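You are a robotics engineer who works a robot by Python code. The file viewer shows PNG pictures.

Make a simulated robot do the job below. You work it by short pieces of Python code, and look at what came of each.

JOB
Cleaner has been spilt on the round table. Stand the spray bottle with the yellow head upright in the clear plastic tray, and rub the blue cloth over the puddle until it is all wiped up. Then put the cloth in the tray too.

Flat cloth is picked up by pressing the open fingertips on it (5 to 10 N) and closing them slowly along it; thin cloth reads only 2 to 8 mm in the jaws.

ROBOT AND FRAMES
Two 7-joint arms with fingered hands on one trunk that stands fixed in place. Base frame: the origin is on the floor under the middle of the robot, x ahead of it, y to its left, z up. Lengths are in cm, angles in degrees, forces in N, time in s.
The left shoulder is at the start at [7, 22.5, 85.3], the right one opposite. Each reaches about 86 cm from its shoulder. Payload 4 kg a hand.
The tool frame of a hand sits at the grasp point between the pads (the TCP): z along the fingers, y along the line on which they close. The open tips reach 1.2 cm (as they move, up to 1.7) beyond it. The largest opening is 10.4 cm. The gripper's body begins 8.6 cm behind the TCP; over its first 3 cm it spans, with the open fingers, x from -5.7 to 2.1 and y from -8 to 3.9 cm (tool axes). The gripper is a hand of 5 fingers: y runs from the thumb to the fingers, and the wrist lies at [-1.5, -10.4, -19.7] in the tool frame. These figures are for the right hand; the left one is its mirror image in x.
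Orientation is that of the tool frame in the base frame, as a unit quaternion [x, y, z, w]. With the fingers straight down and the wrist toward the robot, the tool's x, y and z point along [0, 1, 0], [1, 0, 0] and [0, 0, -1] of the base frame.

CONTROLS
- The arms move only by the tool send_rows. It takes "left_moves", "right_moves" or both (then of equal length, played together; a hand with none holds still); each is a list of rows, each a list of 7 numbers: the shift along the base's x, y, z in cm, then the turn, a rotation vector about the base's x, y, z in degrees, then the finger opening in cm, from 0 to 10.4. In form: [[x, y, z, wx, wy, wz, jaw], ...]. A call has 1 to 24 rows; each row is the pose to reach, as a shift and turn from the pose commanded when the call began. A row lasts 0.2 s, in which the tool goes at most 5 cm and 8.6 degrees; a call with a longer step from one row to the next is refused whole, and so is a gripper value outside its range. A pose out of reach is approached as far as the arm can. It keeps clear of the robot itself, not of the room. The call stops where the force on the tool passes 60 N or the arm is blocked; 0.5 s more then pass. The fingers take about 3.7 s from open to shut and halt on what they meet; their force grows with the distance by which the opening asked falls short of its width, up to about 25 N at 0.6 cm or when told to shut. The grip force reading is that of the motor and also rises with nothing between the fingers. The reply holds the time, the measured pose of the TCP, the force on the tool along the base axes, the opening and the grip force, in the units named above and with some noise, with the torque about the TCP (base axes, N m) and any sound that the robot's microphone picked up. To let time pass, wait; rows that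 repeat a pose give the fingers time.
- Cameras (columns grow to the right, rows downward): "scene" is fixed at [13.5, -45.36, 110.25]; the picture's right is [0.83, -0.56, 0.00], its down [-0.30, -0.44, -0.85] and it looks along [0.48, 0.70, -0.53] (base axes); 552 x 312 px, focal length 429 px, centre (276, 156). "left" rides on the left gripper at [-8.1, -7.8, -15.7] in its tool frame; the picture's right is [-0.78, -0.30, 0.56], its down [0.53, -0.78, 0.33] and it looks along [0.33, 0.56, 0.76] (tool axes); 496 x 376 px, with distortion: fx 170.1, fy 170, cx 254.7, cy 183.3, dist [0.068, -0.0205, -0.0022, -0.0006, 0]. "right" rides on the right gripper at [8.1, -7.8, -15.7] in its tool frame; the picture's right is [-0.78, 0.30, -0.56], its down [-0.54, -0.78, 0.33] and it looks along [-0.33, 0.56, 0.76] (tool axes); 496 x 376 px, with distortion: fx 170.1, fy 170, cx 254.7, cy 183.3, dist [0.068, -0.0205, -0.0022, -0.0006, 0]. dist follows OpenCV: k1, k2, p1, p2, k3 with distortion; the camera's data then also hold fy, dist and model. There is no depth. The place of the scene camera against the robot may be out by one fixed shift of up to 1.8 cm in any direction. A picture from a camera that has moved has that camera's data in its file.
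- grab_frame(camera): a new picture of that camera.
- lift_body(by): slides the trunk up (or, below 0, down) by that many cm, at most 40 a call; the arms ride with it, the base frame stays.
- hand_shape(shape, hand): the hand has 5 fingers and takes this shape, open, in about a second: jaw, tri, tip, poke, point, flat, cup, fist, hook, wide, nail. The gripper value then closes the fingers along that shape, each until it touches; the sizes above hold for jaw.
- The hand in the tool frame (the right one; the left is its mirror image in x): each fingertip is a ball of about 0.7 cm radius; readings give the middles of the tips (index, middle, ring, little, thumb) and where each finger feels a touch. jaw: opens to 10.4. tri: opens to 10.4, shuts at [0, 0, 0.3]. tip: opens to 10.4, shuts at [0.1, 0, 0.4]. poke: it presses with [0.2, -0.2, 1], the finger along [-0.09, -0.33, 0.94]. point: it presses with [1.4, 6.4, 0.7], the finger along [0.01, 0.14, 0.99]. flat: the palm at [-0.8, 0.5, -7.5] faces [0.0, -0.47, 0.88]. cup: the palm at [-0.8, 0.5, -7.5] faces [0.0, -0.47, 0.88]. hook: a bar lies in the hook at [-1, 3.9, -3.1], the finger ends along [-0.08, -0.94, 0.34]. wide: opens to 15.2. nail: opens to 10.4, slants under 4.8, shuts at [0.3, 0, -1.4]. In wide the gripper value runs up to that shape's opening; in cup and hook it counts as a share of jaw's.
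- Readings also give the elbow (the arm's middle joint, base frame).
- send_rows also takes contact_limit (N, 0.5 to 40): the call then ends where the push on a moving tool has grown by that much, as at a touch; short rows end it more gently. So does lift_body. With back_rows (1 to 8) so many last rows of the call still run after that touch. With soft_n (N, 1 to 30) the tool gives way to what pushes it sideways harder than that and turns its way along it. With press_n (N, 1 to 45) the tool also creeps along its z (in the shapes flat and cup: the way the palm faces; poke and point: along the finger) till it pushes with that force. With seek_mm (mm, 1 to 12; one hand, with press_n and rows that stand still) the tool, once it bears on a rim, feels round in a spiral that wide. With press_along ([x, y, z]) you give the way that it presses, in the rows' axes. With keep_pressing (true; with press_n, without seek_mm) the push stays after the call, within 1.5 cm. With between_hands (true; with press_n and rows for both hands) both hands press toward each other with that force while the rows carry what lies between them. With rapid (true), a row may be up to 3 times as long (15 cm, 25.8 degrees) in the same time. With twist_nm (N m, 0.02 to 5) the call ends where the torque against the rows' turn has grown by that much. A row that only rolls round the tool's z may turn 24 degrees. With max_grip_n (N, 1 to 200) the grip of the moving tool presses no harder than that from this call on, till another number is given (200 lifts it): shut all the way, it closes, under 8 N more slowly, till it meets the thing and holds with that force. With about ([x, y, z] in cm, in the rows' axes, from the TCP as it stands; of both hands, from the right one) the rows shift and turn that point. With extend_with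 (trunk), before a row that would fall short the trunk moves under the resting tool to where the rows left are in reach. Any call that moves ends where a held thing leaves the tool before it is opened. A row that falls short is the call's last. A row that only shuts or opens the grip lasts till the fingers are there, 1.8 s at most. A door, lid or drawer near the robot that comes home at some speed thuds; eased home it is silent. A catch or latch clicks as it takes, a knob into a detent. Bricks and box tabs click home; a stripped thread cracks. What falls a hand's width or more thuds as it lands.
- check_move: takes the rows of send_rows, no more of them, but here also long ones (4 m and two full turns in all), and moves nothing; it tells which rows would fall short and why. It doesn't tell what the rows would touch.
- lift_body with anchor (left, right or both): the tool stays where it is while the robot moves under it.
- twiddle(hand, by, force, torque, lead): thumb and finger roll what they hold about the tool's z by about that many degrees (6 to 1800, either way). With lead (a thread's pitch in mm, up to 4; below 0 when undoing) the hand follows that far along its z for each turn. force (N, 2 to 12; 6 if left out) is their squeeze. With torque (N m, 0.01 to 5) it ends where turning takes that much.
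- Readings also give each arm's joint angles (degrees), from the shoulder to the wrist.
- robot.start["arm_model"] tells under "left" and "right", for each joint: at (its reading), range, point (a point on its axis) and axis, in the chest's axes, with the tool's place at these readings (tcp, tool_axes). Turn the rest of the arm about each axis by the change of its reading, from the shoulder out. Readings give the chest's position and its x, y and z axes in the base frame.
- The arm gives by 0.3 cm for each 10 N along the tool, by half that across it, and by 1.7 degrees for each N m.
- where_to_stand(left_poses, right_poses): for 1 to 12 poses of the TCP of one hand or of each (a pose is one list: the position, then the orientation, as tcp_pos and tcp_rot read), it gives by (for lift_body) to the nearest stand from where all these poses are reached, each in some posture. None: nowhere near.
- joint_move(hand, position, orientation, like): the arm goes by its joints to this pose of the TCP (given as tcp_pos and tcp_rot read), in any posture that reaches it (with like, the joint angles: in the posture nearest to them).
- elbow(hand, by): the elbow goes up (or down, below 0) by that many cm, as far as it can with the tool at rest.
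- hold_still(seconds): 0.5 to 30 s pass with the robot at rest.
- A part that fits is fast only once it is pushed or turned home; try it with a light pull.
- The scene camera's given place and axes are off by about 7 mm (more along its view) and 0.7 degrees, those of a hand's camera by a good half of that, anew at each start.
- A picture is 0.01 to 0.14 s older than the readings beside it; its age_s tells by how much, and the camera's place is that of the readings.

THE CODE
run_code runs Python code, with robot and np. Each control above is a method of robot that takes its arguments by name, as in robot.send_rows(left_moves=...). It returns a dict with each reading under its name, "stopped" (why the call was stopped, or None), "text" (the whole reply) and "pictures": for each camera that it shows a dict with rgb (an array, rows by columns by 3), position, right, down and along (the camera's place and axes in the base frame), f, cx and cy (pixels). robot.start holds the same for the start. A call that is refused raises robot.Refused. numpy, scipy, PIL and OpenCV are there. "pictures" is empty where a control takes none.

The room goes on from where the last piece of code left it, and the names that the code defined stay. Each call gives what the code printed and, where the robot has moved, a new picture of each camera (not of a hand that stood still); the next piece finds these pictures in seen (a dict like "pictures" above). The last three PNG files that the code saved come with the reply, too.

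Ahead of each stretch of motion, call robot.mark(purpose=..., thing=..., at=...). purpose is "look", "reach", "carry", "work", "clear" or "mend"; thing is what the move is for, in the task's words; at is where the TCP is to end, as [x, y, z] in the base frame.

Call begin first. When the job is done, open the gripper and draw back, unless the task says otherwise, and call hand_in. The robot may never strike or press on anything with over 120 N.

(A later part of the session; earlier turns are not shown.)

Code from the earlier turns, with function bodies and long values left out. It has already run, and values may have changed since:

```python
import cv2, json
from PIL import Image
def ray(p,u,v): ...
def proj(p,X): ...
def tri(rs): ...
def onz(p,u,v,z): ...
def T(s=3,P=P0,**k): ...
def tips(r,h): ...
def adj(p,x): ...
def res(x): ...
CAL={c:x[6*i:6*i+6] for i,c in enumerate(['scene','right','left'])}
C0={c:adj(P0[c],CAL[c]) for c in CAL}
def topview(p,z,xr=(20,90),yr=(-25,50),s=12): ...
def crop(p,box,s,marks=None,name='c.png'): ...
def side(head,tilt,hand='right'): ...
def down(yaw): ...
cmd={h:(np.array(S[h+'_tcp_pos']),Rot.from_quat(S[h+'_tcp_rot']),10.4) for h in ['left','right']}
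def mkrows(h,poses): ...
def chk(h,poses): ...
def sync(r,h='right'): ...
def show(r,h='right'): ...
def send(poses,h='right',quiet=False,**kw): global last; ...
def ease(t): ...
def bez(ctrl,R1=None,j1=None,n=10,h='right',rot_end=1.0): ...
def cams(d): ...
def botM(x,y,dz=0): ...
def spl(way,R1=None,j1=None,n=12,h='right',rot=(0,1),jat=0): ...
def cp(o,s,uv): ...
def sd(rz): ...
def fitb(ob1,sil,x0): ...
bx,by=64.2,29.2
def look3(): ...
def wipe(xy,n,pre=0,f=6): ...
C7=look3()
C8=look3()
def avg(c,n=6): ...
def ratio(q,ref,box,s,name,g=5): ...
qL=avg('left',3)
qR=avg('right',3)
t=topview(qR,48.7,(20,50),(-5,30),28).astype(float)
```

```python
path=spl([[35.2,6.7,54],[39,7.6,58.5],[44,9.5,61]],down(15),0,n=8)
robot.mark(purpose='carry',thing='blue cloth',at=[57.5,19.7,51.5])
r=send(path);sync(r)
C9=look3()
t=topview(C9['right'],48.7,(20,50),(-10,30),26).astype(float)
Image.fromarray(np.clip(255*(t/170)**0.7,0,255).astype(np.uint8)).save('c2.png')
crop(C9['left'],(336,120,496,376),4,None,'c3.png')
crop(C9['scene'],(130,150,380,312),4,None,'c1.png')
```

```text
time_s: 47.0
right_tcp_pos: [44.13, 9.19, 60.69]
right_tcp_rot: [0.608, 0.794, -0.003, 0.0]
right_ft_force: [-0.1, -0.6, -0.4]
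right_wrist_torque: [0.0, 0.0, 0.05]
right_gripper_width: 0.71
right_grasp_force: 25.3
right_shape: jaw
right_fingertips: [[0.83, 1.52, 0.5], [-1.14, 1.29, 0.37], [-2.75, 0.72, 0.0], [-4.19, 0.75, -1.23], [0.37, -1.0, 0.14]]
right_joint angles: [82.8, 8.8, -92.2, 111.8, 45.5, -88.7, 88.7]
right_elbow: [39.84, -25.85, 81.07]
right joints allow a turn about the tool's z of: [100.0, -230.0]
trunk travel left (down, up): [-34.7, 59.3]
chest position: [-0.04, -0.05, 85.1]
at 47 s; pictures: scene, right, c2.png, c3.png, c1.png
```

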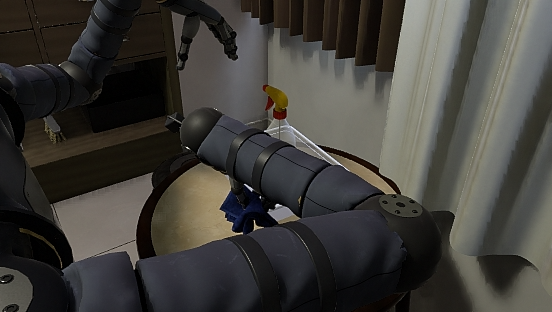

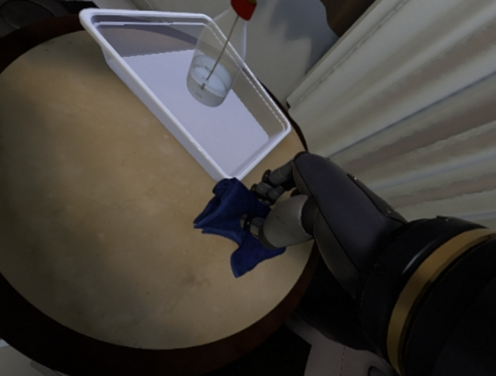

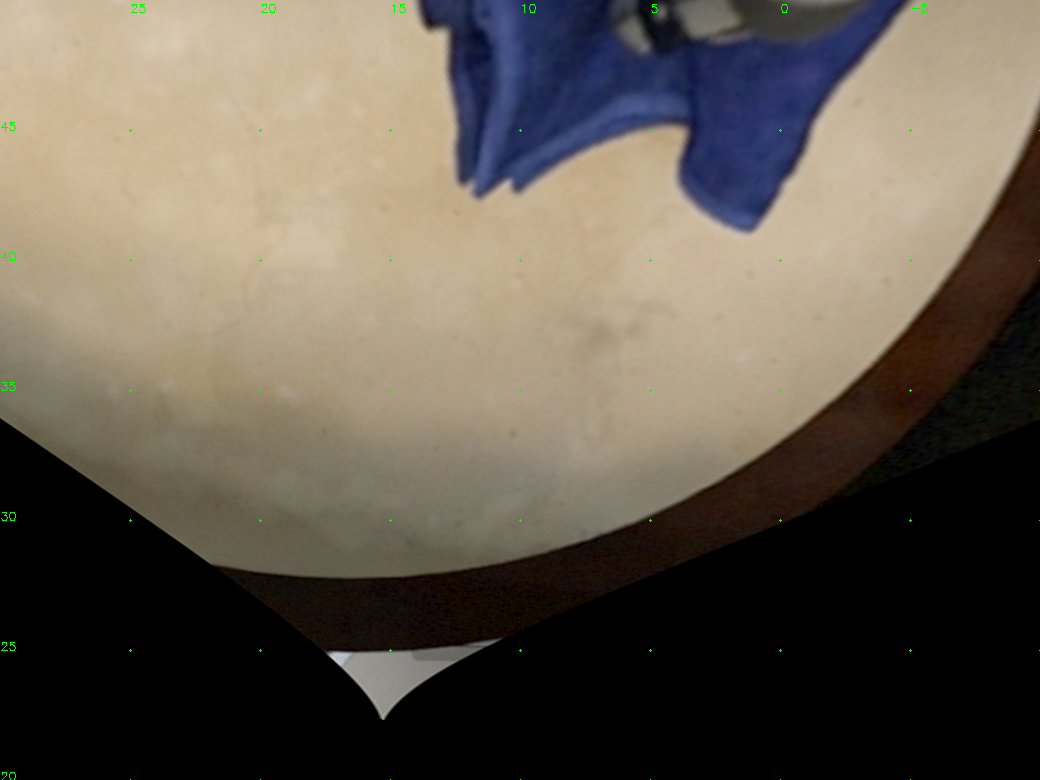

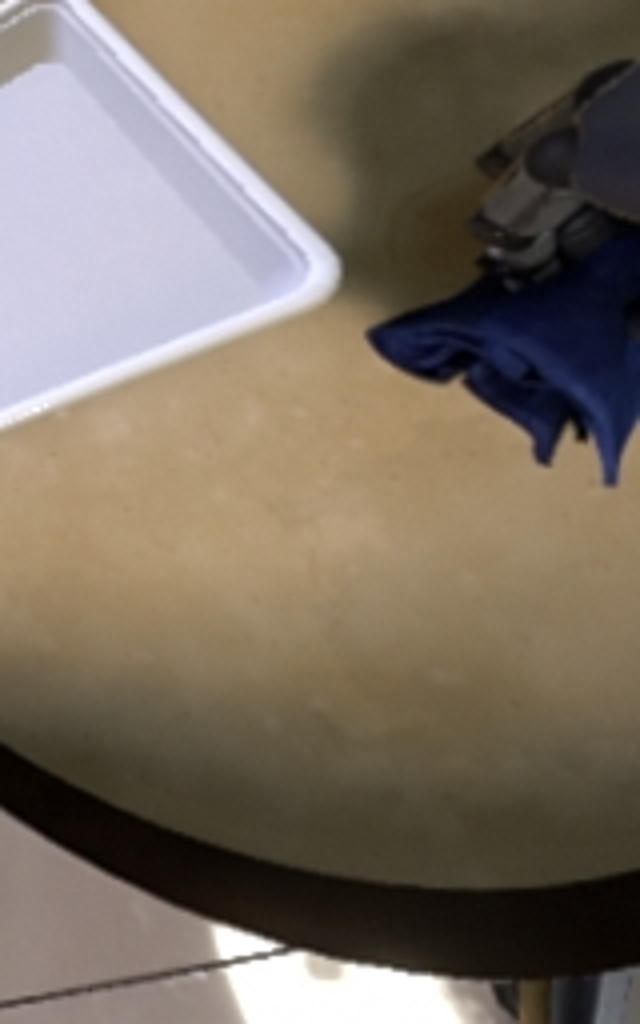

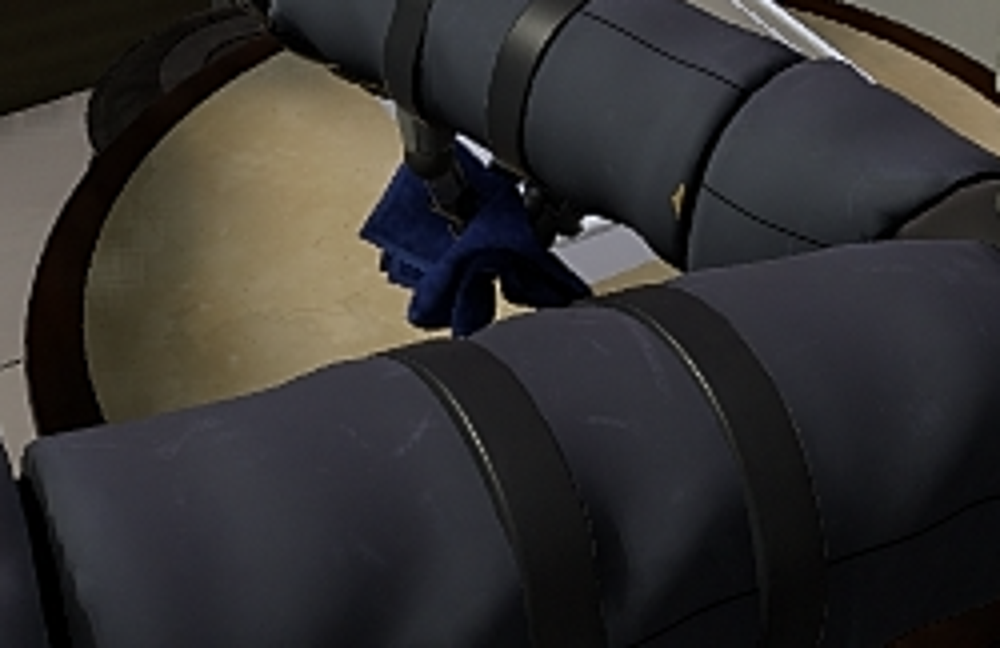

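```python
E=down(12)
path=spl([[50,13.5,62],[56.3,19.2,61],[57.9,20.4,57.5],[58,20.4,53.5]],E,0,n=12)
c=chk('right',path+[(np.array([58,20.4,51]),E,0)])
if c['text'].startswith('every'):
    robot.mark(purpose='carry',thing='blue cloth',at=[58,20.4,51.4])
    r=send(path,quiet=True);print(r['stopped'],r['right_ft_force'],r['right_tcp_pos'])
    if not r['stopped']:
        r=send([(np.array([58,20.4,z]),E,0) for z in [53,52.5,52,51.6,51.3]],contact_limit=3)
    C10=look3();crop(C10['left'],(240,90,450,270),5,None,'c3.png')
```

```text
every row is in reach
right fingertips at the last pose, as now bent (base frame): [[59.2, 21.6, 50.5], [59.4, 19.7, 50.6], [59.2, 17.9, 51.0], [59.4, 16.5, 52.2], [56.8, 20.7, 50.8]]
None [0.2, 0.0, -0.5] [58.04, 20.4, 53.25]
time_s: 52.1
right_tcp_pos: [57.85, 20.33, 51.71]
right_tcp_rot: [0.63, 0.777, 0.001, 0.0]
right_ft_force: [-0.1, -1.1, 1.2]
right_wrist_torque: [0.03, 0.0, 0.05]
right_gripper_width: 0.61
right_grasp_force: 25.0
right_shape: jaw
right_fingertips: [[0.05, 1.45, 0.48], [-1.22, 1.19, 0.35], [-2.78, 0.6, 0.01], [-4.23, 0.59, -1.15], [0.11, -1.18, 0.38]]
right_joint angles: [73.0, -15.2, -92.5, 56.2, 40.4, -66.8, 70.3]
right_elbow: [36.9, -12.05, 75.88]
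right joints allow a turn about the tool's z of: [10.0, -80.0]
trunk travel left (down, up): [-34.6, 59.4]
chest position: [-0.05, -0.05, 85.05]
stopped in row 5 (right hand): the force on the tool changed by as much as was asked; the commanded pose now lies on the row's line, as far along as the tool got
at 52 s; pictures: scene, right, c3.png
```

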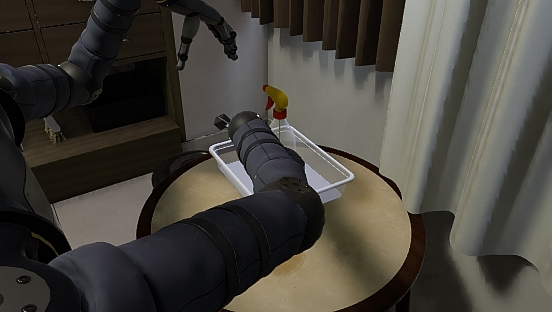

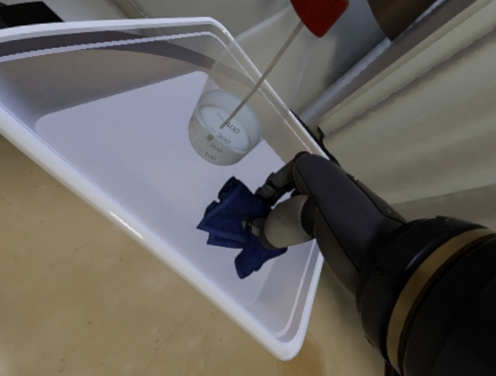

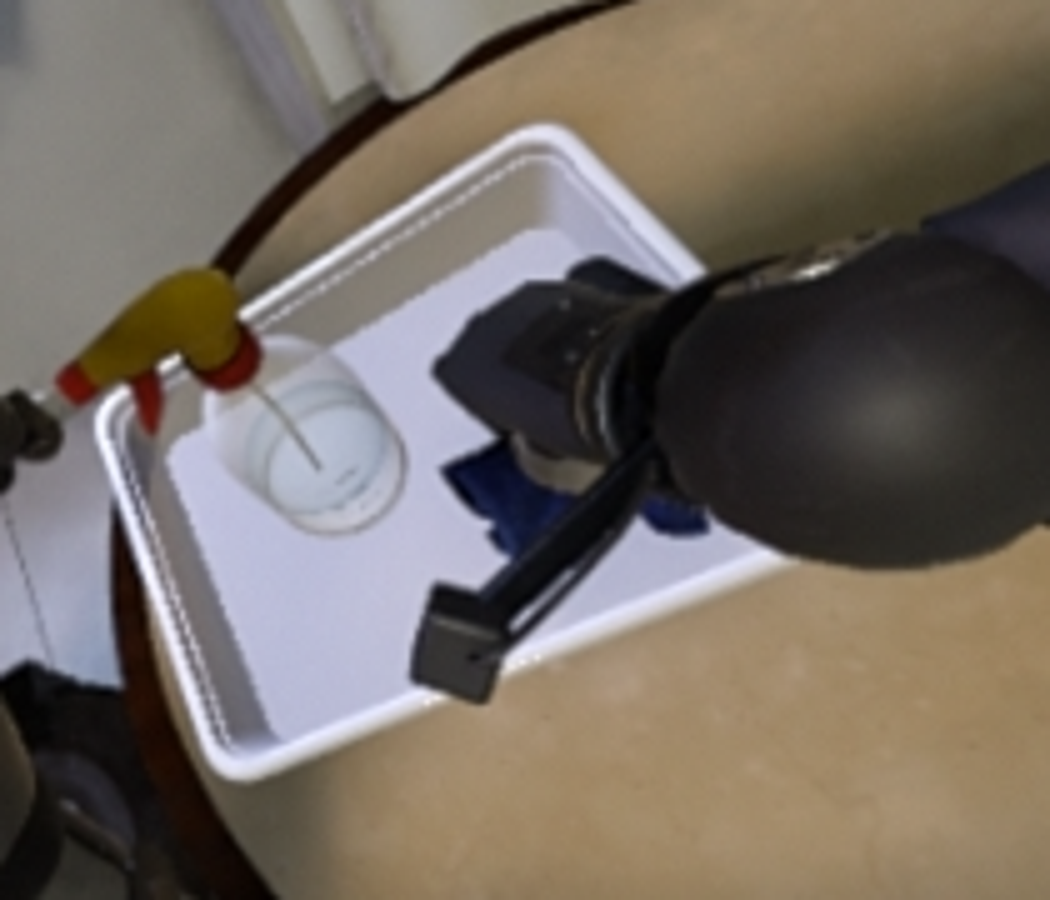

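```python
p0,R0,_=cmd['right']
robot.mark(purpose='clear',thing='blue cloth',at=[50,-3,72])
r=send([(p0,R0,5.0)],quiet=True);print(r['right_gripper_width'],r.get('right_touch'),r['right_ft_force'])
path=spl([[57.6,20,55.5],[56.5,18,61],[53,9,68],[50,-3,72]],down(5),7.0,n=12,jat=0.5)
r=send(path)
C11=look3();crop(C11['left'],(240,90,496,376),4,botM(bx,by,0.25),'c3.png')
t=topview(C11['right'],48.7,(20,75),(-15,45),17).astype(float)
Image.fromarray(np.clip(255*(t/190)**0.7,0,255).astype(np.uint8)).save('c2.png')
crop(C11['scene'],(130,70,430,312),4,None,'c1.png')
```

```text
5.03 None [-0.1, 0.6, 0.3]
time_s: 56.3
right_tcp_pos: [49.97, -2.86, 71.72]
right_tcp_rot: [0.678, 0.735, 0.001, 0.001]
right_ft_force: [-1.0, -0.1, -0.1]
right_wrist_torque: [0.01, 0.01, -0.04]
right_gripper_width: 7.09
right_grasp_force: 0.0
right_shape: jaw
right_fingertips: [[0.63, 4.23, 0.43], [-1.17, 4.14, 0.36], [-2.65, 4.16, -0.01], [-4.32, 4.41, -1.3], [0.02, -4.38, 0.29]]
right_joint angles: [91.3, 27.1, -79.8, 115.9, 58.7, -94.1, 80.1]
right_elbow: [37.33, -35.82, 86.42]
right joints allow a turn about the tool's z of: [130.0, -220.0]
trunk travel left (down, up): [-34.6, 59.4]
chest position: [0.04, 0.09, 85.16]
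at 56 s; pictures: scene, right, c3.png, c2.png, c1.png
```

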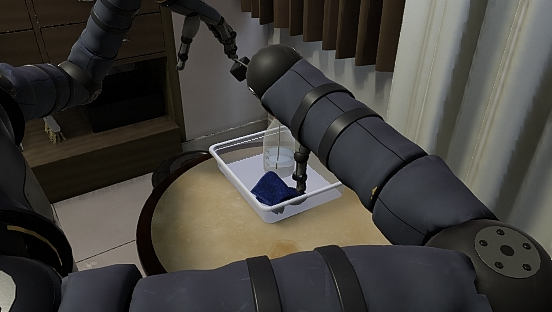

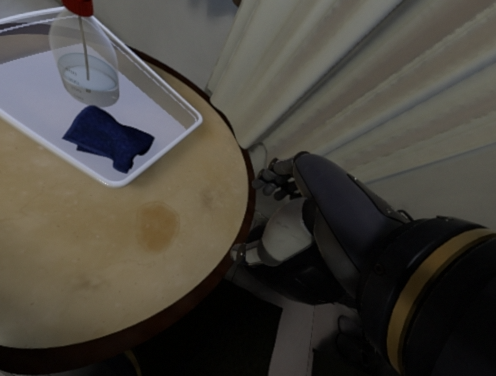

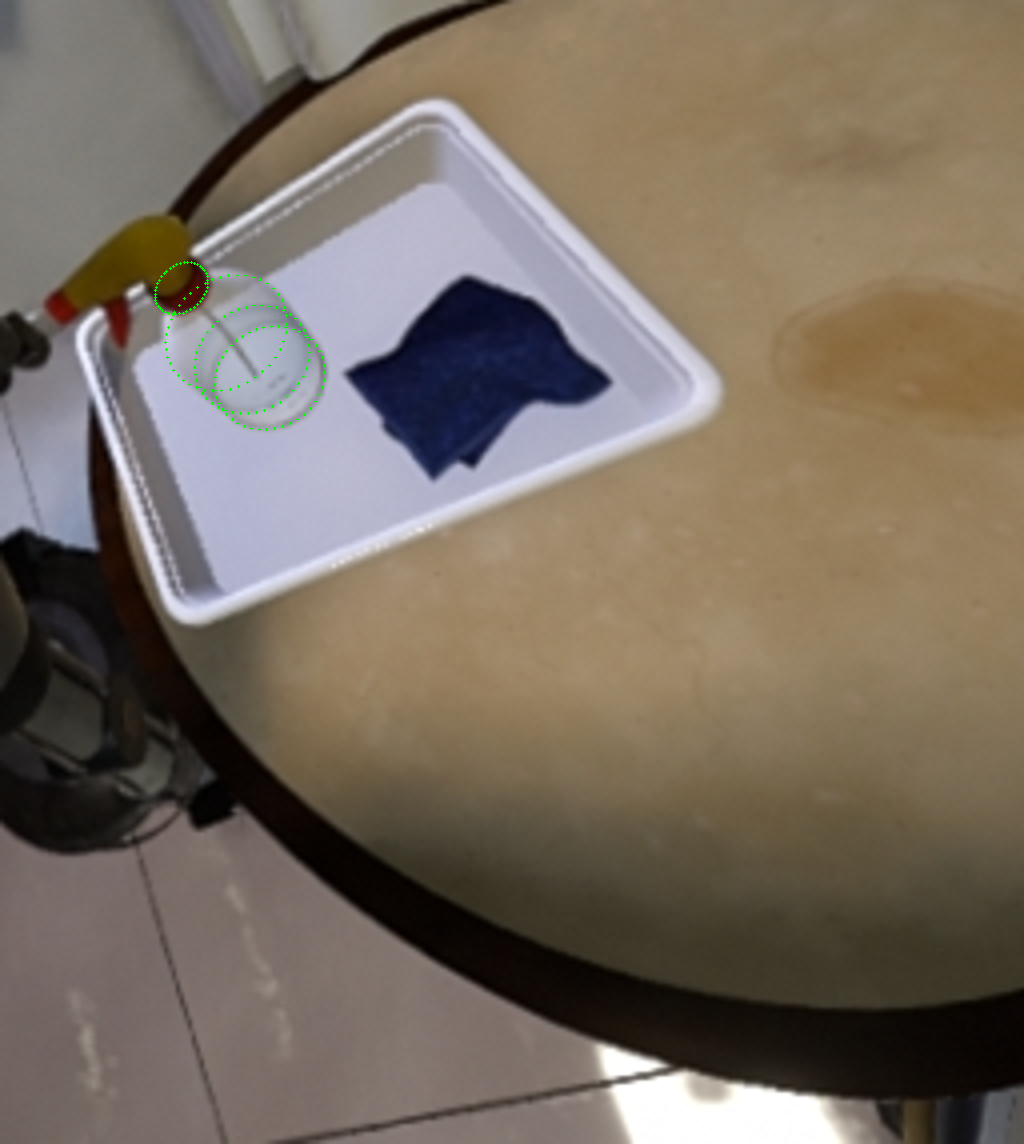

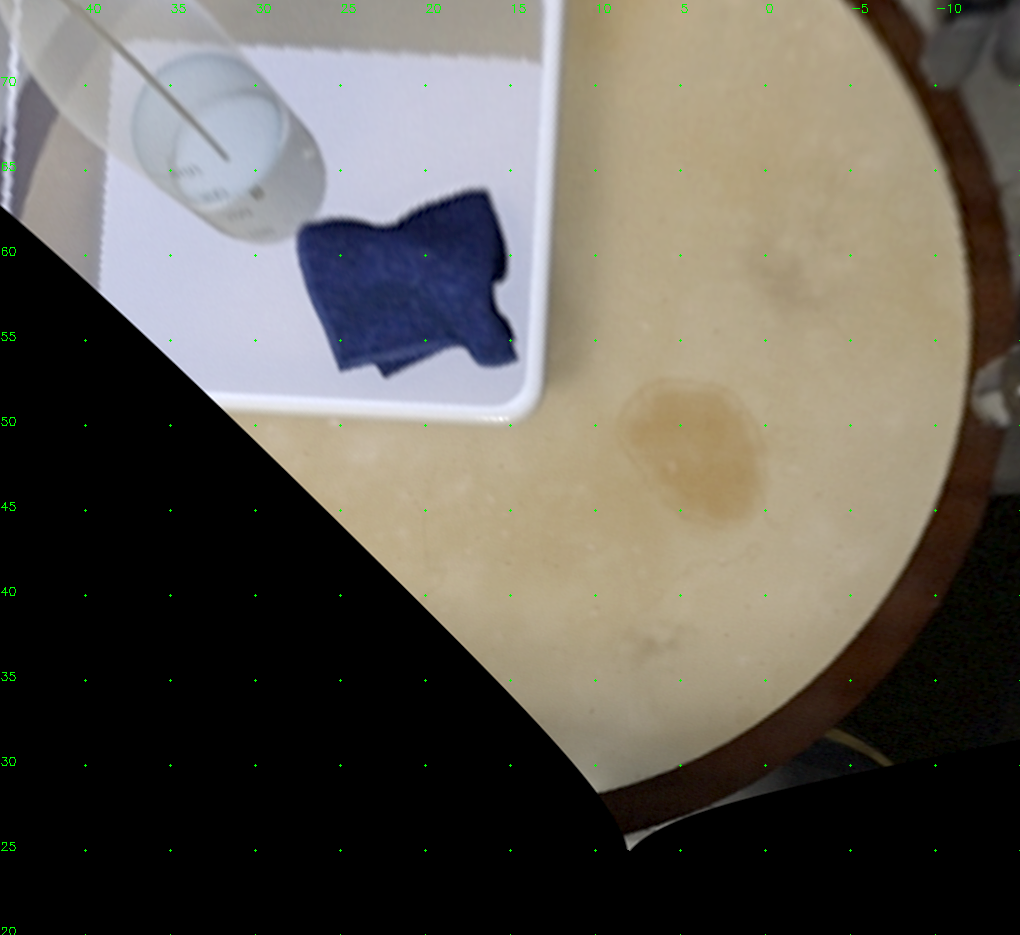

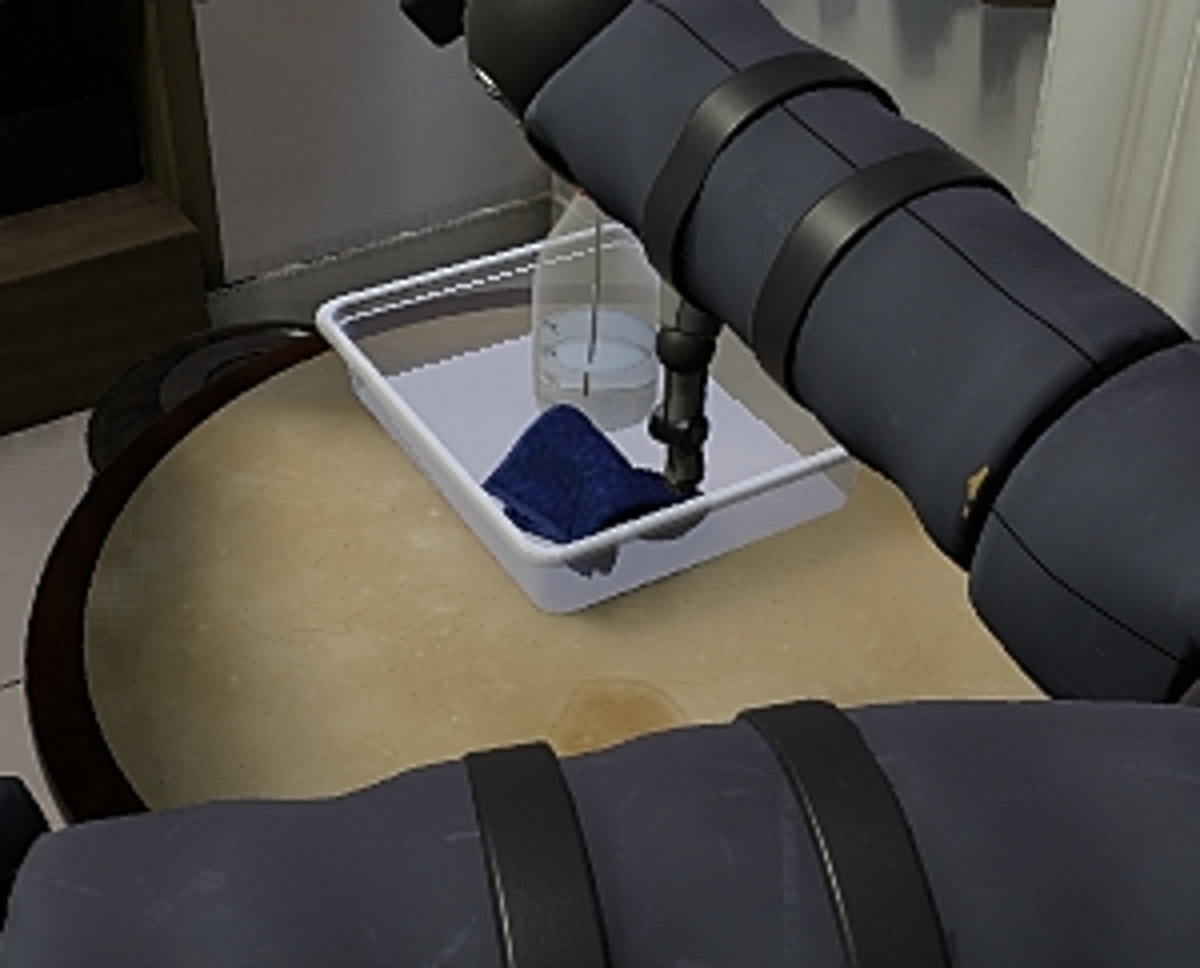

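Request:
hand_in()

```text
Handed in.
```

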